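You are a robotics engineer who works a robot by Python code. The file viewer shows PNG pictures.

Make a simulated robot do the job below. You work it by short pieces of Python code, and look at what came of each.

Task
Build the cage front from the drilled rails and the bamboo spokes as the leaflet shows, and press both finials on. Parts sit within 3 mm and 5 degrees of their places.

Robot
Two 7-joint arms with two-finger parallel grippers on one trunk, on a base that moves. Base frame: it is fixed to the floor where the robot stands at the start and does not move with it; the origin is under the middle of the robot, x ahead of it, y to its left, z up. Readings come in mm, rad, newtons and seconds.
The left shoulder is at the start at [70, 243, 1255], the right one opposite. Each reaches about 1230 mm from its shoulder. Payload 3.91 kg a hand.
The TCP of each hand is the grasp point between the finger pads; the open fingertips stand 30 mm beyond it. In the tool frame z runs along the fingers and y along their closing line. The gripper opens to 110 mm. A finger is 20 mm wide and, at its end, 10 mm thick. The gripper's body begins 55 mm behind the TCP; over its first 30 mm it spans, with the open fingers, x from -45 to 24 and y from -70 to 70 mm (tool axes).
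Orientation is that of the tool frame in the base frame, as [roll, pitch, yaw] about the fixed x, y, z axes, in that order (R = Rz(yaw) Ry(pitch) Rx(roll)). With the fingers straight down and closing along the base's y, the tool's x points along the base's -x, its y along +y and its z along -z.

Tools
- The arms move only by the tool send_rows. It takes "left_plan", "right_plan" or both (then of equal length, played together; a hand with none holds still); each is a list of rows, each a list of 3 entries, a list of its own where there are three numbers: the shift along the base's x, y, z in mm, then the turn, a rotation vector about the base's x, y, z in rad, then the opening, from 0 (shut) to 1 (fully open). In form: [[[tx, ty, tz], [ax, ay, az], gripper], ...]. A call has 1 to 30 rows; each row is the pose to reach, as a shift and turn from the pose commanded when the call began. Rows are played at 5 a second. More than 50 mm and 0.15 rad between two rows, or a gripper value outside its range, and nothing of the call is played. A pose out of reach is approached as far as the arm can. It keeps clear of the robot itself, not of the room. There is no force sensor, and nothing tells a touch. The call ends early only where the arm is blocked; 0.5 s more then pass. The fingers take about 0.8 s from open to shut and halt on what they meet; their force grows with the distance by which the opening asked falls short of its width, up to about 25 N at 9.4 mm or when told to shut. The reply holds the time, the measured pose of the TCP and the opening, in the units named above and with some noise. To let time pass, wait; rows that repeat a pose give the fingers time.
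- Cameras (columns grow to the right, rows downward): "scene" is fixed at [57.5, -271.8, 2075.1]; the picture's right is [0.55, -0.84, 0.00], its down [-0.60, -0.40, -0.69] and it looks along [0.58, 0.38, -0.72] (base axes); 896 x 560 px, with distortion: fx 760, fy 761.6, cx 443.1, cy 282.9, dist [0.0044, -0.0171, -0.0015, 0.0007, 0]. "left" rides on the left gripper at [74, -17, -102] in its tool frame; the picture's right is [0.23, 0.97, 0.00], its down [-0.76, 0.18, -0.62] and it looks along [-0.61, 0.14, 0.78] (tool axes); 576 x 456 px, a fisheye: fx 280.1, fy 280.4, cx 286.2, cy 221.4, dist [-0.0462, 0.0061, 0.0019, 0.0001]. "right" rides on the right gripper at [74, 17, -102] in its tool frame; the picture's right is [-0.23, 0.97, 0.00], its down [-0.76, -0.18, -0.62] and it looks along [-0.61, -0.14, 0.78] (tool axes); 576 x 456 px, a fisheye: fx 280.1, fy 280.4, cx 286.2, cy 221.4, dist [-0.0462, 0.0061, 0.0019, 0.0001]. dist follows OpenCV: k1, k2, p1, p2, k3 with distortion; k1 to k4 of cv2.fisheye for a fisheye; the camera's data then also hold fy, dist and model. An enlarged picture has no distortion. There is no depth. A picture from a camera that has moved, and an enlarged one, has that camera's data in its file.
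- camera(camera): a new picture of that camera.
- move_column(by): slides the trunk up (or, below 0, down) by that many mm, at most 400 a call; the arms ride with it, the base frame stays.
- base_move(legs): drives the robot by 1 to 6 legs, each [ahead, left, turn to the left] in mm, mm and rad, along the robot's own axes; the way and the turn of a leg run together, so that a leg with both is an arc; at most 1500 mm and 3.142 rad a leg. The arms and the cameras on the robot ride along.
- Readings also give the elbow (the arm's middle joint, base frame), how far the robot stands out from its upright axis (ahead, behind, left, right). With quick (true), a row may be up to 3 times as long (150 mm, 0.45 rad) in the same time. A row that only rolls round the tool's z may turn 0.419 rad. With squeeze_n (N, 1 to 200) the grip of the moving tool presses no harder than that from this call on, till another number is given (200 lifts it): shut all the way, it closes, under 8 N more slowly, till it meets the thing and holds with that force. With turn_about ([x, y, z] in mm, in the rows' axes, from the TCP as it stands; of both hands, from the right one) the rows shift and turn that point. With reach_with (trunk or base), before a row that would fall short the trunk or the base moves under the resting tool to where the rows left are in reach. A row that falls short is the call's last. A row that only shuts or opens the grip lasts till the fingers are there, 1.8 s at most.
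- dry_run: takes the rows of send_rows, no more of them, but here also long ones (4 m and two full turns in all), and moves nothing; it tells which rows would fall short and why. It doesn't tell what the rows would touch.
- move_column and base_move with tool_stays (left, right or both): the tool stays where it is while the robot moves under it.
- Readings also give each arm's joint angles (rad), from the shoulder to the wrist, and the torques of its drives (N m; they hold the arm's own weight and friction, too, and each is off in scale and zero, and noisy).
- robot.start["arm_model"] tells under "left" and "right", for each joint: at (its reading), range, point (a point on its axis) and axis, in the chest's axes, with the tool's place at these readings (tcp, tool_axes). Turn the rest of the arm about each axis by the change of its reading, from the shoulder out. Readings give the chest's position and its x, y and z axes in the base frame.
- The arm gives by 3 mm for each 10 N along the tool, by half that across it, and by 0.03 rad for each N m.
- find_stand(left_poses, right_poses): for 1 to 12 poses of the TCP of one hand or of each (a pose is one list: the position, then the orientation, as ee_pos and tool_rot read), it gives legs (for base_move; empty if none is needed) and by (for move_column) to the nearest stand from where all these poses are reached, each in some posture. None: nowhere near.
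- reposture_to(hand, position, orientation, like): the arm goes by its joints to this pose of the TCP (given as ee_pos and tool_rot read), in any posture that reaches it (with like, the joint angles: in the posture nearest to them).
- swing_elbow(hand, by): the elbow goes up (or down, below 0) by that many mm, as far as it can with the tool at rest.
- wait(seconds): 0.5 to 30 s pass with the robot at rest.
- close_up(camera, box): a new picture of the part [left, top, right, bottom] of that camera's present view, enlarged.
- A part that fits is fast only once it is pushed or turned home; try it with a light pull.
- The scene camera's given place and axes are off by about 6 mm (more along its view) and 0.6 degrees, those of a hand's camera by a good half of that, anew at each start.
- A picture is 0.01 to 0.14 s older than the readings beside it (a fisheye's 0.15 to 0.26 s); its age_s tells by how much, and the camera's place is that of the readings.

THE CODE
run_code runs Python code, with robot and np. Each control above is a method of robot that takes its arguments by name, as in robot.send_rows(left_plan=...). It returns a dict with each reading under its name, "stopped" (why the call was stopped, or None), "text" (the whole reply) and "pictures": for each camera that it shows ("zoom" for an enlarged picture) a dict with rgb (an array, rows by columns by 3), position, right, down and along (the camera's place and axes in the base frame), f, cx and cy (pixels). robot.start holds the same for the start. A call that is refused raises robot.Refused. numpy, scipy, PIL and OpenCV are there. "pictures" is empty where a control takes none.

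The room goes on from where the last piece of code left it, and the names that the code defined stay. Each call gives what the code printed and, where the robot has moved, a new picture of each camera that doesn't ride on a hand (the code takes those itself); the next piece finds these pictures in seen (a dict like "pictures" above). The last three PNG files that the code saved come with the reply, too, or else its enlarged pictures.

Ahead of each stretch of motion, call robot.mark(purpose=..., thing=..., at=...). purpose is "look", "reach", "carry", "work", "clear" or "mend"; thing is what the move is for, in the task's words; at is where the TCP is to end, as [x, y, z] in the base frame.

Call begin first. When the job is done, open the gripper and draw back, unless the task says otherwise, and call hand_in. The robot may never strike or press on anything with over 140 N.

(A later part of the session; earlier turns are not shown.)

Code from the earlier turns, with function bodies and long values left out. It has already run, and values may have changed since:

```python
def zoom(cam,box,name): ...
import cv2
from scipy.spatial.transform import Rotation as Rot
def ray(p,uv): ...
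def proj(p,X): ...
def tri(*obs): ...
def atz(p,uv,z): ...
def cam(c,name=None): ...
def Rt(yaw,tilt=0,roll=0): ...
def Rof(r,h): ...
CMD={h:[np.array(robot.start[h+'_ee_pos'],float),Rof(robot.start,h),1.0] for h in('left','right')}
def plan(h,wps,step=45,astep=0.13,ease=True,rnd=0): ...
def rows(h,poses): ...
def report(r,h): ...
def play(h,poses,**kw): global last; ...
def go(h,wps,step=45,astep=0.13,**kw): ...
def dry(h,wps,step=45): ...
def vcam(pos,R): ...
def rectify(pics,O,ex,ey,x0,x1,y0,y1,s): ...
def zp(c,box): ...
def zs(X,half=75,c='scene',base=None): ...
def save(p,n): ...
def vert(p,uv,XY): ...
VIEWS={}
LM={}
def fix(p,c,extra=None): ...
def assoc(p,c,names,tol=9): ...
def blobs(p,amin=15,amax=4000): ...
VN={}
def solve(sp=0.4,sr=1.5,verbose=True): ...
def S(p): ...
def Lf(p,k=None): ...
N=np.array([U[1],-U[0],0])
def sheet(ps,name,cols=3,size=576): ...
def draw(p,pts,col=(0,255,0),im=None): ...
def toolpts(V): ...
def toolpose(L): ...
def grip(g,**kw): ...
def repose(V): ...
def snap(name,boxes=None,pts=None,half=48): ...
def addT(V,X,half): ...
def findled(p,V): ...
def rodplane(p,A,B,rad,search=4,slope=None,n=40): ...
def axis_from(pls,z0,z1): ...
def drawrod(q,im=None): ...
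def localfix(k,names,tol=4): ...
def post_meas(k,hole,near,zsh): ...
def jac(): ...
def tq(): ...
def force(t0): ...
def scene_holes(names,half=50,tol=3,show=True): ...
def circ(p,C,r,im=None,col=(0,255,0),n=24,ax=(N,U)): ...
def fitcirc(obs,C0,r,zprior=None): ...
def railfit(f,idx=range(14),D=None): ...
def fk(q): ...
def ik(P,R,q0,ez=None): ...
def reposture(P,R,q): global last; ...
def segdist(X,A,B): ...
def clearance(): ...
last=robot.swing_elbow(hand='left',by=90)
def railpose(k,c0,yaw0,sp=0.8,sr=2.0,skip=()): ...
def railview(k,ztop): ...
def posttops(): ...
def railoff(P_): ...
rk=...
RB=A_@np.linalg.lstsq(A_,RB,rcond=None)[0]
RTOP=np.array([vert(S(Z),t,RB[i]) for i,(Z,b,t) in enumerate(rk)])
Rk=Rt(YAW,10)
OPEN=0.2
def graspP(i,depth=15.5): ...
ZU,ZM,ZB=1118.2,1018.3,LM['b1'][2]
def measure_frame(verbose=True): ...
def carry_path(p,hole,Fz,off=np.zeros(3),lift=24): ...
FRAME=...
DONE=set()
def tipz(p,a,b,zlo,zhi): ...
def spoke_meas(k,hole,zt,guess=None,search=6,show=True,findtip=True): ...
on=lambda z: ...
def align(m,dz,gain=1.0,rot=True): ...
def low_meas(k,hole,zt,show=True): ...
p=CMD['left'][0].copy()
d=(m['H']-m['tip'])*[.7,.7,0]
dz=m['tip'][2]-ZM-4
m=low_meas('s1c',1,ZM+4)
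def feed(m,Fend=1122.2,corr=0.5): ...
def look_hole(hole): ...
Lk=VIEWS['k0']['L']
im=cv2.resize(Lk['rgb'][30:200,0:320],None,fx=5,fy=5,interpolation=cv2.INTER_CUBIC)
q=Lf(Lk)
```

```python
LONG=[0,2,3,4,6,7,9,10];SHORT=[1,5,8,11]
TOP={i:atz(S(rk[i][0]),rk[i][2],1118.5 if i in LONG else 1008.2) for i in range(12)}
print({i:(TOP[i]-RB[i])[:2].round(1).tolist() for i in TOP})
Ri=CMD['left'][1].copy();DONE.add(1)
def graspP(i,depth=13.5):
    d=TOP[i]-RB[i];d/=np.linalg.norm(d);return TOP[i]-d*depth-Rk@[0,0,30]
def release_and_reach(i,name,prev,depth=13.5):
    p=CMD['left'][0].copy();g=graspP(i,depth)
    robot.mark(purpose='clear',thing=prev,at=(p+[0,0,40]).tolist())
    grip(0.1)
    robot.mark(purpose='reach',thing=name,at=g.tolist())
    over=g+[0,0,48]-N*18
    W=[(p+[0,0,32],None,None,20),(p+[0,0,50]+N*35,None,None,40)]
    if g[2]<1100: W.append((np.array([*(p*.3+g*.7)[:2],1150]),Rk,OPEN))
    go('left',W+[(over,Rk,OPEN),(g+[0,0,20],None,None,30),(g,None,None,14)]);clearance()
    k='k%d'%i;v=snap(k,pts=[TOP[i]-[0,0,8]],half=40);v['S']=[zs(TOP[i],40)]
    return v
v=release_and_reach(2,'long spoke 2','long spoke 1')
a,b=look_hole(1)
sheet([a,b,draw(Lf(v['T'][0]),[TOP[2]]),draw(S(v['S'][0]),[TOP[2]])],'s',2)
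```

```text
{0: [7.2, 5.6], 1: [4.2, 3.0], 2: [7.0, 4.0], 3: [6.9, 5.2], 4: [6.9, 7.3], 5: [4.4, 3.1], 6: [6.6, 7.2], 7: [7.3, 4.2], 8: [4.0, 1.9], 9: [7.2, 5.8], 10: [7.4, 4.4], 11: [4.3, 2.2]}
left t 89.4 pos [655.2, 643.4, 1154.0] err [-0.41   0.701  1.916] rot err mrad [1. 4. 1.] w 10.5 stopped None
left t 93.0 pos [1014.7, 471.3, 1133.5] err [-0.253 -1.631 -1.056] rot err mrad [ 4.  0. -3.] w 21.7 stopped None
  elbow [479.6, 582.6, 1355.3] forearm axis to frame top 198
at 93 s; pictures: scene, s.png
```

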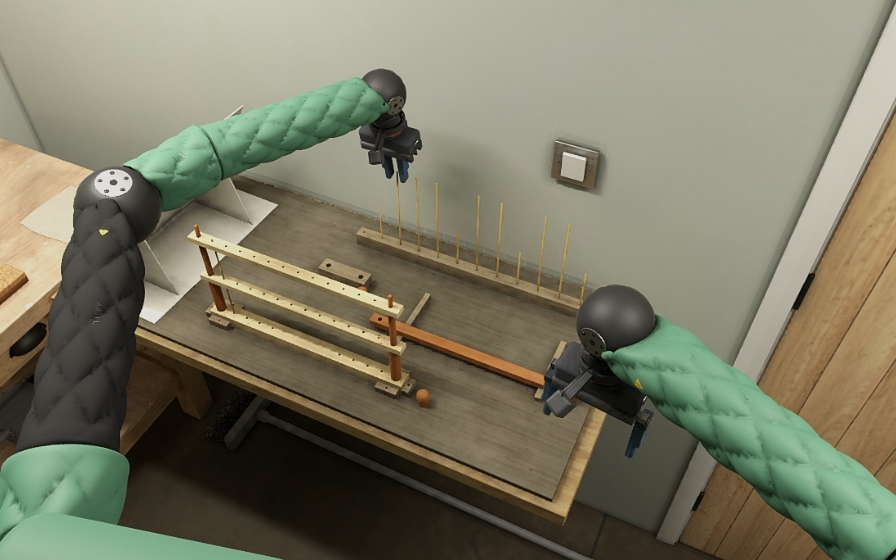

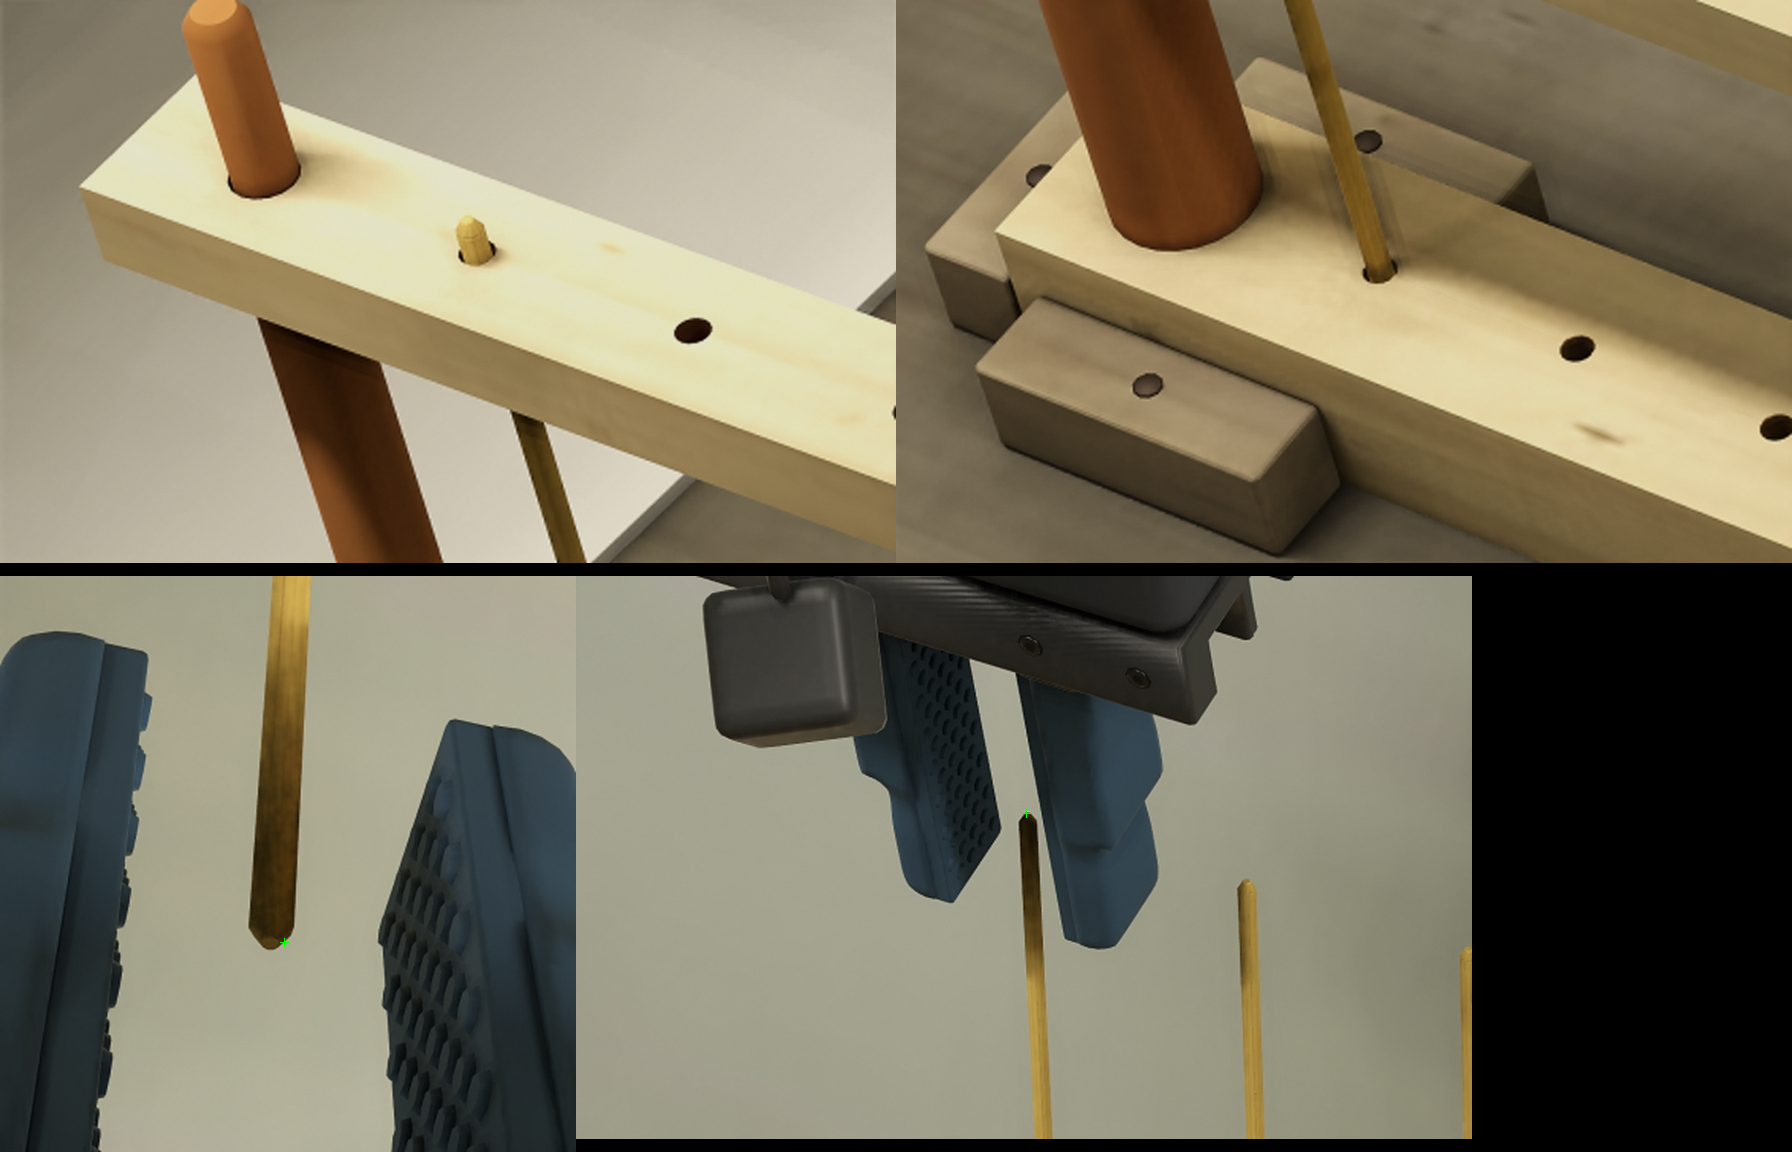

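```python
def pick_and_carry(hole,name,below,hover=7,R=None):
    p=CMD['left'][0].copy();grip(0.0,squeeze_n=8)
    W,tgt=carry_path(p,hole,ZU+below+hover,lift=27)
    robot.mark(purpose='carry',thing=name,at=(tgt-[0,0,below+hover-8]).tolist())
    go('left',W)
    return spoke_meas('s%d'%hole,hole,ZU+hover)
m=pick_and_carry(2,'long spoke 2',207)
```

```text
left t 95.0 pos [1013.0, 472.8, 1132.7] err [-1.953 -0.131 -1.856] rot err mrad [-6.  1.  3.] w 2.4 stopped None
left t 98.7 pos [668.2, 608.6, 1362.1] err [ 1.21  -1.103  0.471] rot err mrad [-3.  3. -3.] w 2.4 stopped None
  view s2 ['B3', 'B4', 'M2', 'M3', 'M4', 'M5', 'M6', 'U3', 'U4', 'U5'] [-0.2  1.   1.3 -3.5  1.4 -1.4] res 0.3
  tip [ 671.75  605.21 1124.9 ] off hole [-0.61 -2.24  6.7 ] lean mrad [6.6 7.5] top off [ 0.76 -0.68] fit 0.03 [1.6, 1.65, 1.65, 1.7] below fingers 209.1
at 99 s; pictures: scene, t.png
```

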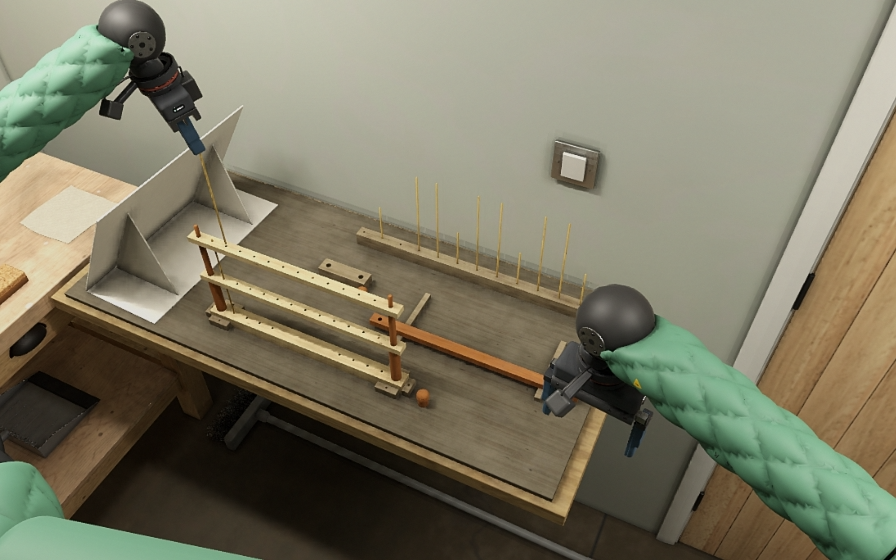

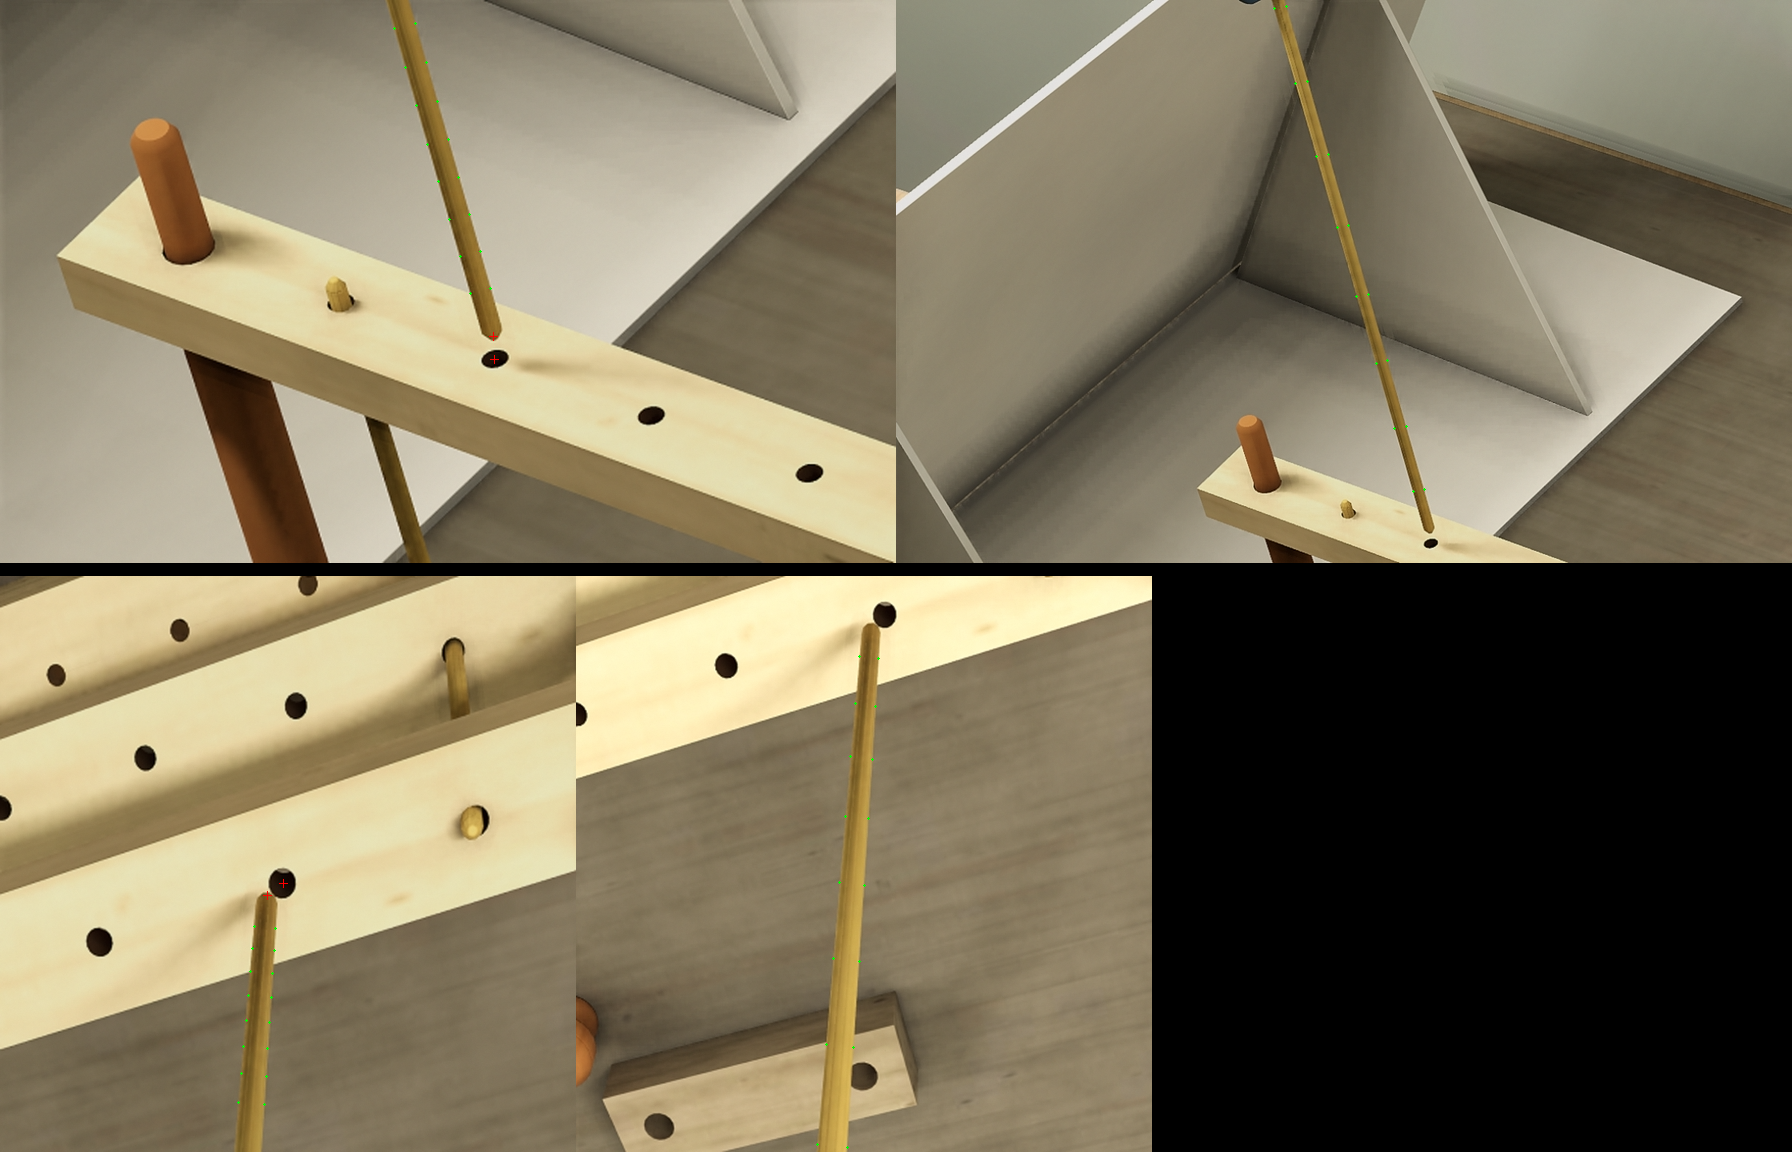

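```python
def thread(m,hole,name,tol=0.85):
    robot.mark(purpose='work',thing=name,at=[*LM['U%d'%hole][:2].round(1).tolist(),1152])
    for it in range(4):
        assert m['e']<0.25,'poor fit'
        off=np.linalg.norm((m['tip']-m['H'])[:2]);ln=np.linalg.norm(m['lean'])
        if off<tol and ln<0.012 and (it>0 or off<0.6): break
        h=m['tip'][2]-ZU
        P,R=align(m,2.2 if it==0 else max(1.2,min(h-0.5,2.0)),gain=1.0 if it==0 else 0.8,rot=(it==0 or ln>0.008))
        go('left',[(P+[0,0,1.5],R,None,4),(P,R,None,3)] if it==0 else [(P,R,None,3)])
        m=spoke_meas('s%d_%d'%(hole,it),hole,ZU+2)
    else: raise RuntimeError('not aligned')
    p,R,_=CMD['left'];p=p.copy();d=(m['H']-m['tip'])*[.6,.6,0];h=m['tip'][2]-ZU;dz=m['tip'][2]-ZM-4
    d2=(m['H']-(m['a']+m['b'])/2)*[.7,.7,0]
    go('left',[(p+d+[0,0,-h+1],None,None,3),(p+d+[0,0,-h-5.5],None,None,5),(p+d2+[0,0,-dz+6],None,None,25),(p+d2+[0,0,-dz],None,None,8)])
    m=low_meas('s%d_m'%hole,hole,ZM+4)
    for it in range(3):
        assert m['e']<0.3,'poor fit'
        off=np.linalg.norm((m['tip']-m['H'])[:2])
        if off<1.0: break
        P,R=align(m,max(1.5,m['tip'][2]-ZM-1),gain=0.8);go('left',[(P,R,None,3)])
        m=low_meas('s%d_m%d'%(hole,it),hole,ZM+3)
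    else: raise RuntimeError('not aligned at middle rail')
    return m
m=thread(m,2,'long spoke 2');feed(m);sheet(look_hole(2),'s',2)
```

```text
left t 99.4 pos [667.7, 611.2, 1358.6] err [1.674 1.043 1.477] rot err mrad [-6.  0. -2.] w 2.4 stopped None
  view s2_0 ['B3', 'B4', 'M2', 'M3', 'M4', 'M5', 'M6', 'U3', 'U4'] [-0.3 -0.4 -0.1 -4.4  3.  -0. ] res 0.14
  tip [ 673.46  607.61 1120.6 ] off hole [1.1  0.16 2.4 ] lean mrad [-2.1  2.2] top off [0.66 0.62] fit 0.09 [1.6, 1.65, 1.65, 1.65] below fingers 208.5
left t 99.8 pos [666.0, 609.5, 1357.4] err [ 0.851 -0.529  0.777] rot err mrad [-5.  2. -4.] w 2.4 stopped None
  view s2_1 ['B3', 'B4', 'M2', 'M3', 'M4', 'M5', 'M6', 'U3', 'U4', 'U5'] [ 1.2  1.2  0.5 -2.8  0.7  0.3] res 0.23
  tip [ 673.1  607.8 1119.1] off hole [0.73 0.34 0.9 ] lean mrad [-2.7  1.1] top off [0.16 0.57] fit 0.07 [1.6, 1.65, 1.65, 1.65] below fingers 209.4
left t 101.6 pos [665.1, 611.1, 1259.0] err [ 0.265  1.39  -0.823] rot err mrad [-6. -2. -1.] w 2.4 stopped None
  view s2_m ['B2', 'B3', 'B4', 'M3', 'M4', 'M5', 'U3'] [ 0.8 -0.   0.6 -4.   2.3 -0. ] res 0.14
  tip [ 672.26  607.47 1020.7 ] off hole [-0.11  0.19  2.4 ] at upper [-0.49  0.44] top off [-0.93  1.1 ] fit 0.04 [1.65, 1.65, 1.65, 1.7] below fingers 209.5
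left t 104.0 pos [664.6, 610.2, 1152.0] err [-0.702  1.042  0.219] rot err mrad [-6. -2. -1.] w 2.4 stopped None
at 104 s; pictures: scene, t.png, s.png
```

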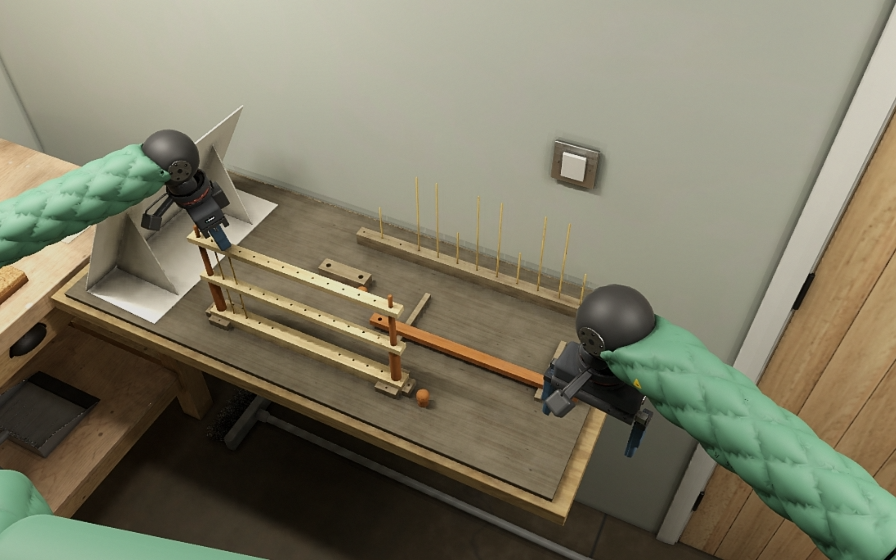

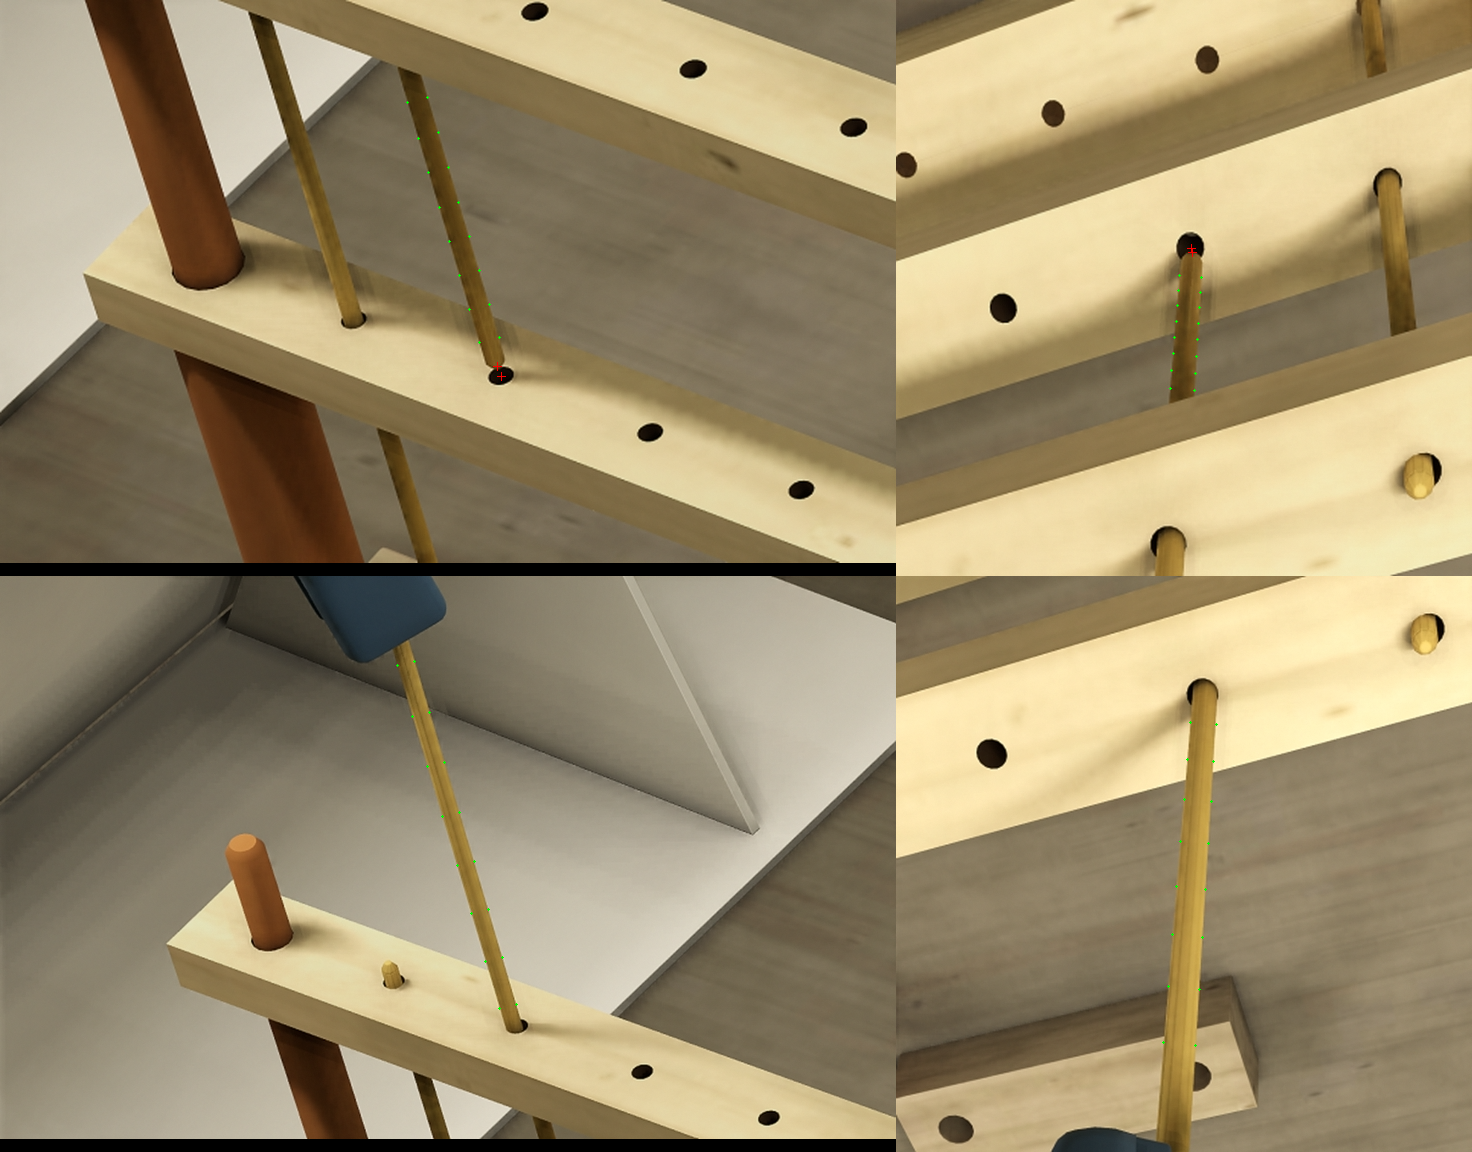

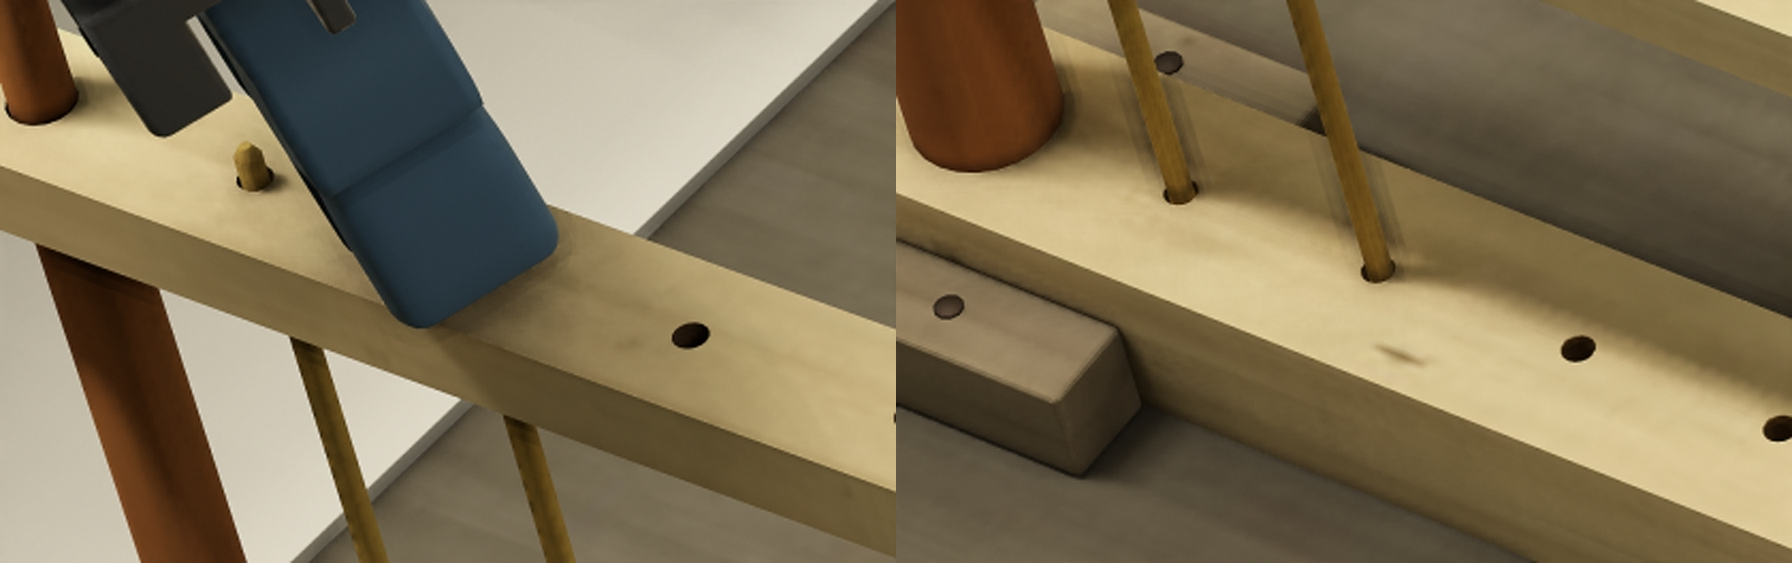

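```python
def pick_and_carry(hole,name,below,hover=7):
    p=CMD['left'][0].copy();grip(0.0,squeeze_n=8)
    assert last['left_width']>1.2,'nothing held'
    W,tgt=carry_path(p,hole,ZU+below+hover,lift=27)
    robot.mark(purpose='carry',thing=name,at=(tgt-[0,0,below+hover-8]).tolist())
    go('left',W)
    return spoke_meas('s%d'%hole,hole,ZU+hover)
def cycle(i,hole,n,prevhole):
    global Ri,m
    DONE.add(prevhole);Ri=Rot.from_matrix(np.stack([Ri,CMD['left'][1]])).mean().as_matrix()
    v=release_and_reach(i,'long spoke %d'%n,'long spoke %d'%(n-1))
    prev=look_hole(prevhole)[0];measure_frame()
    m=pick_and_carry(hole,'long spoke %d'%n,209)
    m=thread(m,hole,'long spoke %d'%n);feed(m)
    sheet([prev,v['T'][0],*look_hole(hole)],'s',2)
cycle(3,3,3,2)
```

```text
left t 105.0 pos [664.2, 610.2, 1152.0] err [-1.102  1.042  0.219] rot err mrad [-7.  0. -1.] w 10.4 stopped None
left t 109.0 pos [1019.6, 429.5, 1134.3] err [-1.358  0.953 -0.258] rot err mrad [ 1. -1. -4.] w 21.4 stopped None
  elbow [496.7, 561.1, 1370.5] forearm axis to frame top 207
U [3, 4, 5, 6, 7, 9, 10, 11, 12] centre [ 690.97  469.24 1118.2 ] moved [ 0.04 -0.1 ] pitch 30.957 ends [664.1 668.7] [717.9 269.8] res 0.05
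M [3, 4, 5, 6, 7, 8, 9, 10, 11] centre [ 690.93  469.25 1018.3 ] moved [-0.01  0.08] pitch 30.969 ends [664.  668.7] [717.8 269.8] res 0.02
B [3, 4, 9, 10, 11, 12] centre [690.95 469.24 918.83] moved [0.02 0.01] pitch 30.959 ends [664.1 668.7] [717.8 269.8] res 0.01
left t 110.6 pos [1022.2, 430.0, 1135.7] err [1.242 1.453 1.142] rot err mrad [-7.  5. -6.] w 2.2 stopped None
left t 115.2 pos [671.1, 580.7, 1364.9] err [0.078 1.946 1.281] rot err mrad [1. 5. 1.] w 2.3 stopped None
  view s3 ['B3', 'B4', 'M3', 'M4', 'M5', 'M6', 'M7', 'U4', 'U5', 'U6'] [ 0.3  0.1 -0.1 -3.7  1.3  0.7] res 0.17
  tip [ 675.22  578.78 1124.6 ] off hole [-1.27  2.17  6.4 ] lean mrad [ 6.8 -1.6] top off [0.15 1.83] fit 0.05 [1.6, 1.65, 1.7, 1.7] below fingers 210.7
left t 115.9 pos [669.7, 578.0, 1360.1] err [-0.972  1.033  0.716] rot err mrad [-2.  1.  1.] w 2.3 stopped None
  view s3_0 ['B3', 'B4', 'M3', 'M4', 'M5', 'M6', 'M7', 'U4', 'U5', 'U6'] [ 1.5  0.4  0.9 -3.   1.1  0.6] res 0.2
  tip [ 677.95  575.77 1119.5 ] off hole [ 1.45 -0.84  1.3 ] lean mrad [-6.  1.] top off [ 0.18 -0.64] fit 0.02 [1.6, 1.65, 1.65, 1.65] below fingers 212.2
left t 116.4 pos [670.0, 578.0, 1358.5] err [ 0.491  0.359 -0.784] rot err mrad [-2.  1.  1.] w 2.3 stopped None
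  view s3_1 ['B3', 'B4', 'M3', 'M4', 'M5', 'M6', 'M7', 'U4', 'U5', 'U6'] [ 1.1 -0.4  0.7 -3.7  0.8  0.1] res 0.21
  tip [ 676.21  575.23 1120.5 ] off hole [-0.28 -1.38  2.3 ] lean mrad [-5.   1.1] top off [-1.32 -1.16] fit 0.08 [1.6, 1.65, 1.65, 1.65] below fingers 209.3
left t 116.9 pos [670.1, 579.7, 1358.9] err [0.364 0.954 0.116] rot err mrad [-2.  1.  1.] w 2.3 stopped None
  view s3_2 ['B3', 'B4', 'M3', 'M4', 'M5', 'M6', 'M7', 'U4', 'U5'] [ 0.1 -0.5 -0.3 -3.1  0.7  0.6] res 0.15
  tip [ 676.49  576.51 1118.8 ] off hole [-0.01 -0.1   0.6 ] lean mrad [-5.3  1.1] top off [-1.13  0.12] fit 0.08 [1.6, 1.65, 1.7, 1.7] below fingers 210.4
left t 118.5 pos [669.9, 579.9, 1262.2] err [-0.233  1.162 -0.084] rot err mrad [-2.  1.  1.] w 2.3 stopped None
  view s3_m ['B3', 'B4', 'M4', 'M5', 'M6', 'U4'] [ 0.8 -1.4  1.4 -3.4  1.7  0.4] res 0.13
  tip [ 677.11  576.68 1023.4 ] off hole [0.67 0.01 5.1 ] at upper [-0.   -0.16] top off [-0.71 -0.47] fit 0.03 [1.6, 1.65, 1.65, 1.65] below fingers 210.8
left t 120.7 pos [671.0, 579.9, 1149.9] err [ 0.514  0.927 -0.404] rot err mrad [-2.  1.  1.] w 2.3 stopped None
at 121 s; pictures: scene, t.png, s.png
```

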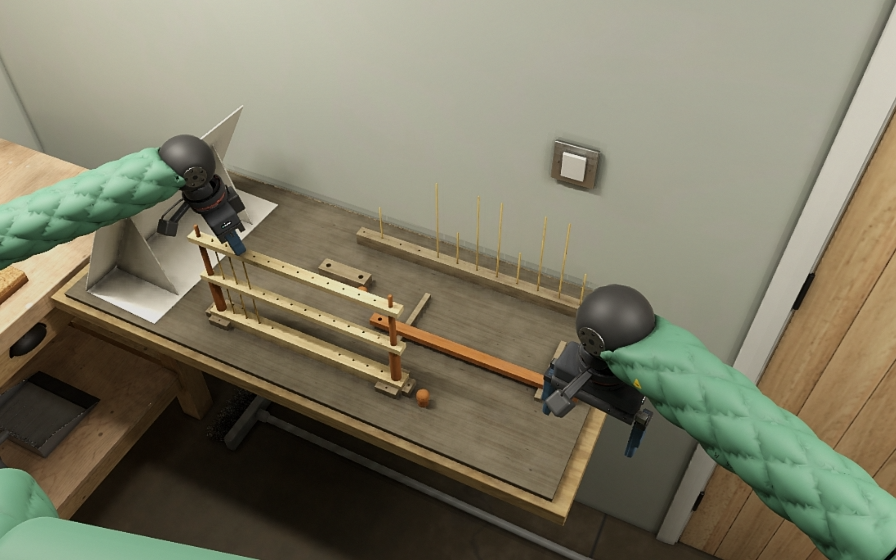

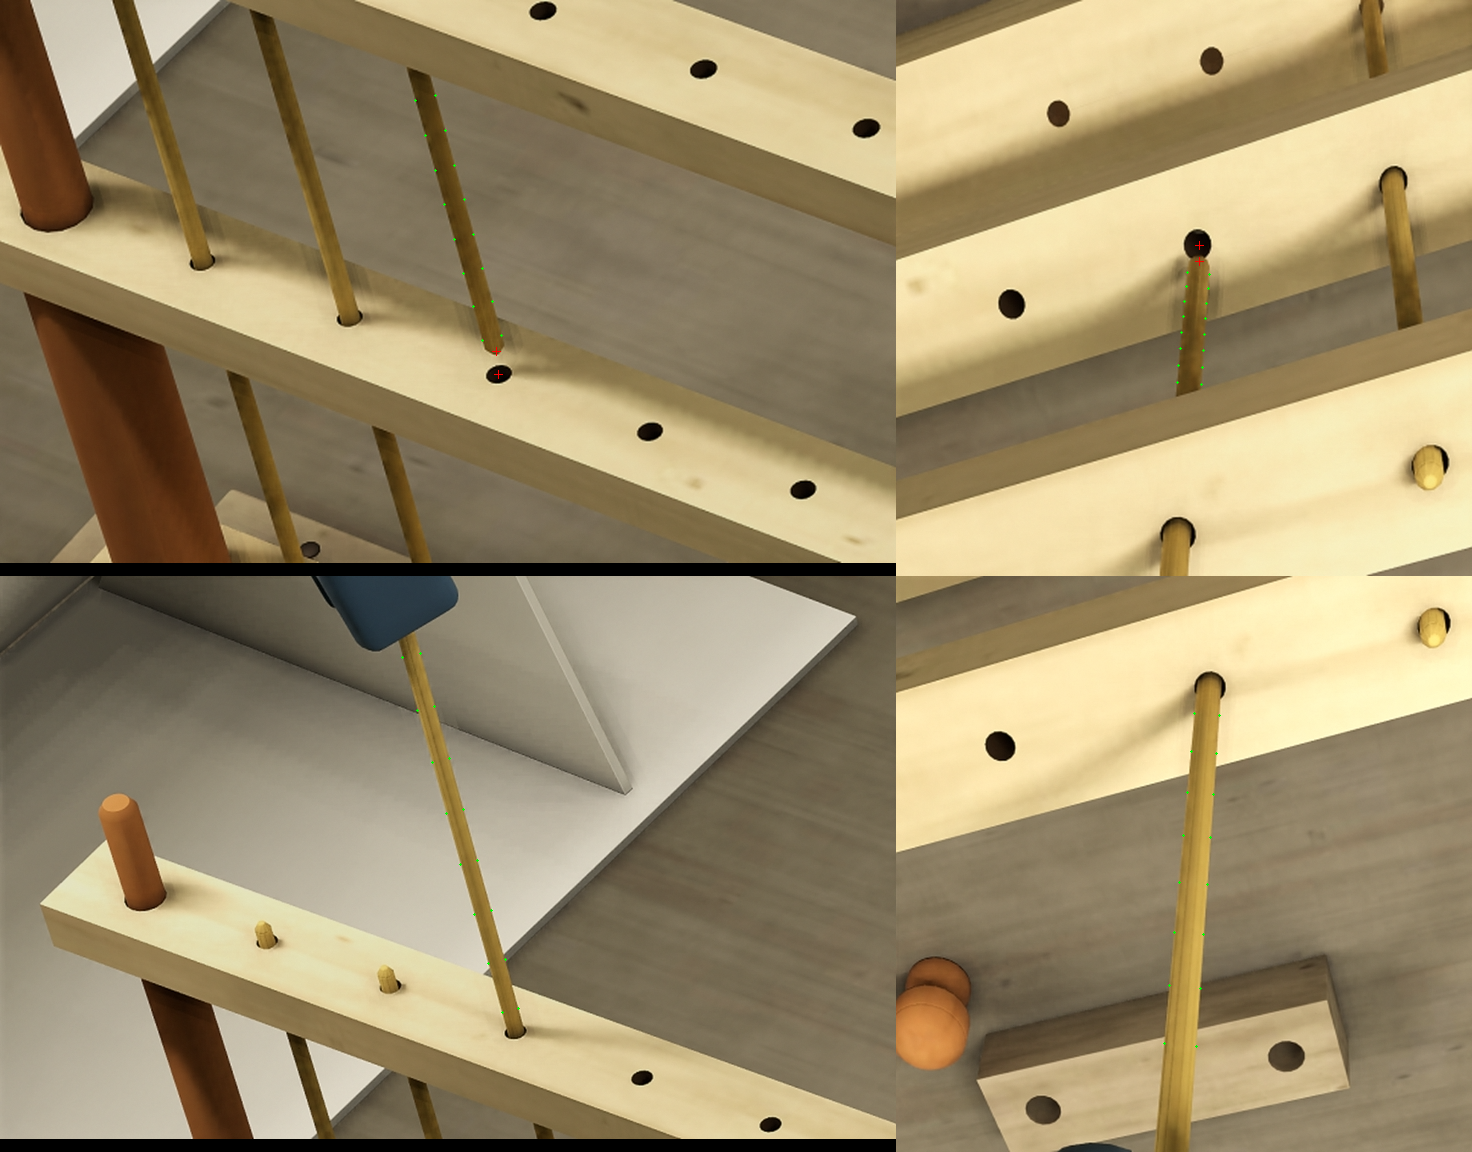

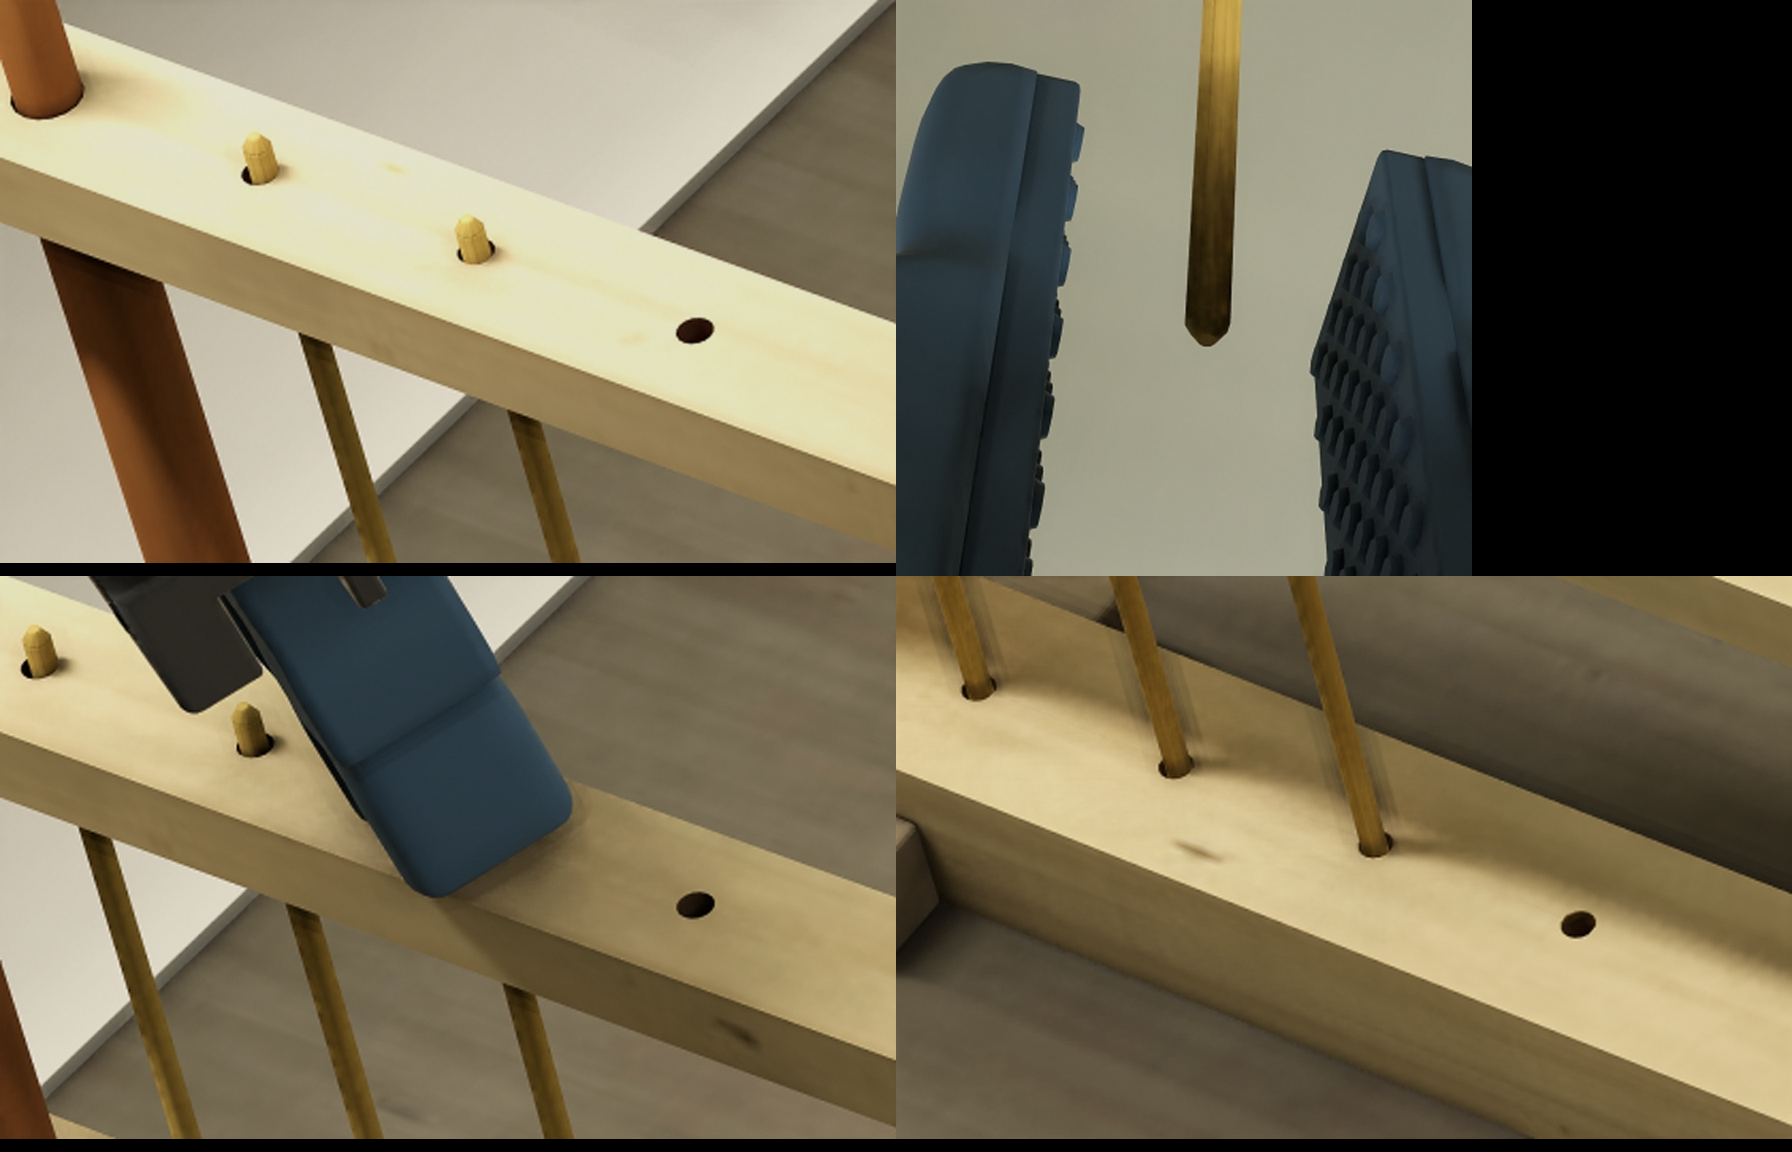

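```python
def align(m,dz,gain=1.0,rot=True):
    p,R,g=CMD['left'];ln=np.linalg.norm(m['lean'])
    l=m['lean']*(gain*(ln-0.004)/ln if rot and ln>0.008 else 0)
    Q=Rot.from_rotvec([l[1],-l[0],0]).as_matrix();arm=(m['F']-R@[0,0,30])-m['tip']
    return p+(m['H']+[0,0,dz]-m['tip'])*[gain,gain,1]+(Q@arm-arm),Q@R
def thread(m,hole,name,tol=1.0):
    robot.mark(purpose='work',thing=name,at=[*LM['U%d'%hole][:2].round(1).tolist(),1152])
    for it in range(4):
        assert m['e']<0.25,'poor fit'
        off=np.linalg.norm((m['tip']-m['H'])[:2]);ln=np.linalg.norm(m['lean'])
        if off<tol and ln<0.012 and (it>0 or off<0.7): break
        h=m['tip'][2]-ZU
        P,R=align(m,2.6 if it==0 else max(1.6,min(h-0.3,2.3)),gain=0.9 if it==0 else 0.75)
        go('left',[(P+[0,0,1.5],R,None,4),(P,R,None,3)] if it==0 else [(P,R,None,3)])
        m=spoke_meas('s%d_%d'%(hole,it),hole,ZU+2)
    else: raise RuntimeError('not aligned')
    p,R,_=CMD['left'];p=p.copy();d=(m['H']-m['tip'])*[.6,.6,0];h=m['tip'][2]-ZU;dz=m['tip'][2]-ZM-4.5
    d2=(m['H']-(m['a']+m['b'])/2)*[.7,.7,0]
    go('left',[(p+d+[0,0,-max(h-1,0.3)],None,None,3),(p+d+[0,0,-h-5.5],None,None,5),(p+d2+[0,0,-dz+6],None,None,25),(p+d2+[0,0,-dz],None,None,8)])
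    m=low_meas('s%d_m'%hole,hole,ZM+4.5)
    for it in range(3):
        assert m['e']<0.3,'poor fit'
        off=np.linalg.norm((m['tip']-m['H'])[:2])
        if off<1.0: break
        P,R=align(m,max(1.5,m['tip'][2]-ZM-1),gain=0.8);go('left',[(P,R,None,3)])
        m=low_meas('s%d_m%d'%(hole,it),hole,ZM+3)
    else: raise RuntimeError('not aligned at middle rail')
    return m
cycle(4,4,4,3)
```

```text
left t 122.3 pos [671.2, 578.3, 1149.9] err [ 0.714 -0.673 -0.404] rot err mrad [-1. -4.  3.] w 16.3 stopped None
left t 126.5 pos [1026.5, 386.3, 1134.9] err [-0.464  1.3    0.338] rot err mrad [ 2. -1.  1.] w 21.6 stopped None
  elbow [509.4, 540.3, 1376.5] forearm axis to frame top 211
U [4, 5, 6, 7, 9, 10, 11, 12] centre [ 690.97  469.45 1118.2 ] moved [0.   0.22] pitch 30.97 ends [664.1 669. ] [717.8 269.9] res 0.02
M [2, 4, 5, 6, 7, 8, 9, 10, 11] centre [ 691.03  469.27 1018.3 ] moved [0.11 0.03] pitch 30.985 ends [664.3 668.9] [717.7 269.7] res 0.13
B [4, 9, 10, 11, 12] centre [690.95 469.25 918.83] moved [-0.  0.] pitch 30.96 ends [664.1 668.7] [717.8 269.8] res 0.01
left t 128.7 pos [1026.9, 385.8, 1135.2] err [-0.064  0.8    0.638] rot err mrad [-5. -4.  0.] w 2.6 stopped None
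left t 132.9 pos [675.5, 549.8, 1363.0] err [ 0.428  1.453 -0.599] rot err mrad [3. 4. 3.] w 2.3 stopped None
  view s4 ['B9', 'M4', 'M5', 'M6', 'M7', 'M8', 'U5', 'U6', 'U7'] [-0.3  1.1  1.4 -1.9  1.2 -0.9] res 0.43
  tip [ 681.34  549.27 1123.2 ] off hole [0.7  3.08 5.  ] lean mrad [ 0.8 -3.9] top off [0.87 2.26] fit 0.03 [1.6, 1.6, 1.7, 1.7] below fingers 211.8
left t 133.6 pos [675.9, 545.7, 1361.5] err [1.456 0.127 0.301] rot err mrad [3. 4. 3.] w 2.3 stopped None
  view s4_0 ['B9', 'M4', 'M5', 'M6', 'M7', 'M8', 'U5', 'U6', 'U7'] [ 0.1  1.2  0.5 -2.2  0.8 -2.4] res 0.4
  tip [ 681.51  545.47 1120.8 ] off hole [ 0.87 -0.72  2.6 ] lean mrad [ 0.1 -4.6] top off [ 0.89 -1.68] fit 0.04 [1.65, 1.6, 1.7, 1.7] below fingers 211.8
left t 134.3 pos [675.3, 546.3, 1360.9] err [1.508 0.189 0.001] rot err mrad [3. 4. 3.] w 2.3 stopped None
  view s4_1 ['B4', 'B9', 'M4', 'M5', 'M6', 'M7', 'M8', 'U5', 'U6', 'U7'] [ 0.1  0.3 -0.2 -2.9  0.9 -0.9] res 0.28
  tip [ 680.45  545.07 1120.6 ] off hole [-0.19 -1.12  2.4 ] lean mrad [ 1.  -3.9] top off [ 0.01 -1.93] fit 0.06 [1.6, 1.65, 1.7, 1.7] below fingers 210.7
left t 134.7 pos [675.0, 546.6, 1361.0] err [ 1.063 -0.349  0.401] rot err mrad [3. 4. 3.] w 2.3 stopped None
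  view s4_2 ['B4', 'B9', 'M4', 'M5', 'M6', 'M7', 'M8', 'U5', 'U6', 'U7'] [ 0.2  0.2 -0.4 -2.9  0.8 -1.2] res 0.25
  tip [ 680.31  545.36 1120.6 ] off hole [-0.33 -0.83  2.4 ] lean mrad [ 0.6 -4.2] top off [-0.2  -1.72] fit 0.04 [1.6, 1.6, 1.7, 1.7] below fingers 210.6
left t 136.6 pos [673.3, 548.5, 1261.2] err [-0.825  0.664 -1.599] rot err mrad [-5.  2. -1.] w 2.3 stopped None
  view s4_m ['B4', 'M5', 'M6', 'M7', 'U5'] [ 0.6  0.1 -0.  -2.4  0.9  0.9] res 0.25
  tip [ 681.86  545.38 1022.4 ] off hole [ 1.1  -0.66  4.1 ] at upper [-0.06 -0.48] top off [-1.68  0.04] fit 0.02 [1.6, 1.65, 1.65, 1.7] below fingers 209.4
left t 137.1 pos [676.0, 547.1, 1259.7] err [ 0.959 -0.813 -2.158] rot err mrad [-0. -2.  2.] w 2.3 stopped None
  view s4_m0 ['B4', 'M5', 'M6', 'M7'] [-0.6  0.2 -0.1 -5.2 -0.1 -0.8] res 0.27
  tip [ 680.59  545.3  1022.7 ] off hole [-0.17 -0.75  4.4 ] at upper [-0.83 -0.87] top off [-1.85 -0.71] fit 0.04 [1.6, 1.65, 1.65, 1.65] below fingers 207.4
left t 139.2 pos [675.0, 548.7, 1154.2] err [-0.967  0.43   0.288] rot err mrad [-0. -2.  2.] w 2.3 stopped None
at 139 s; pictures: scene, t.png, s.png
```

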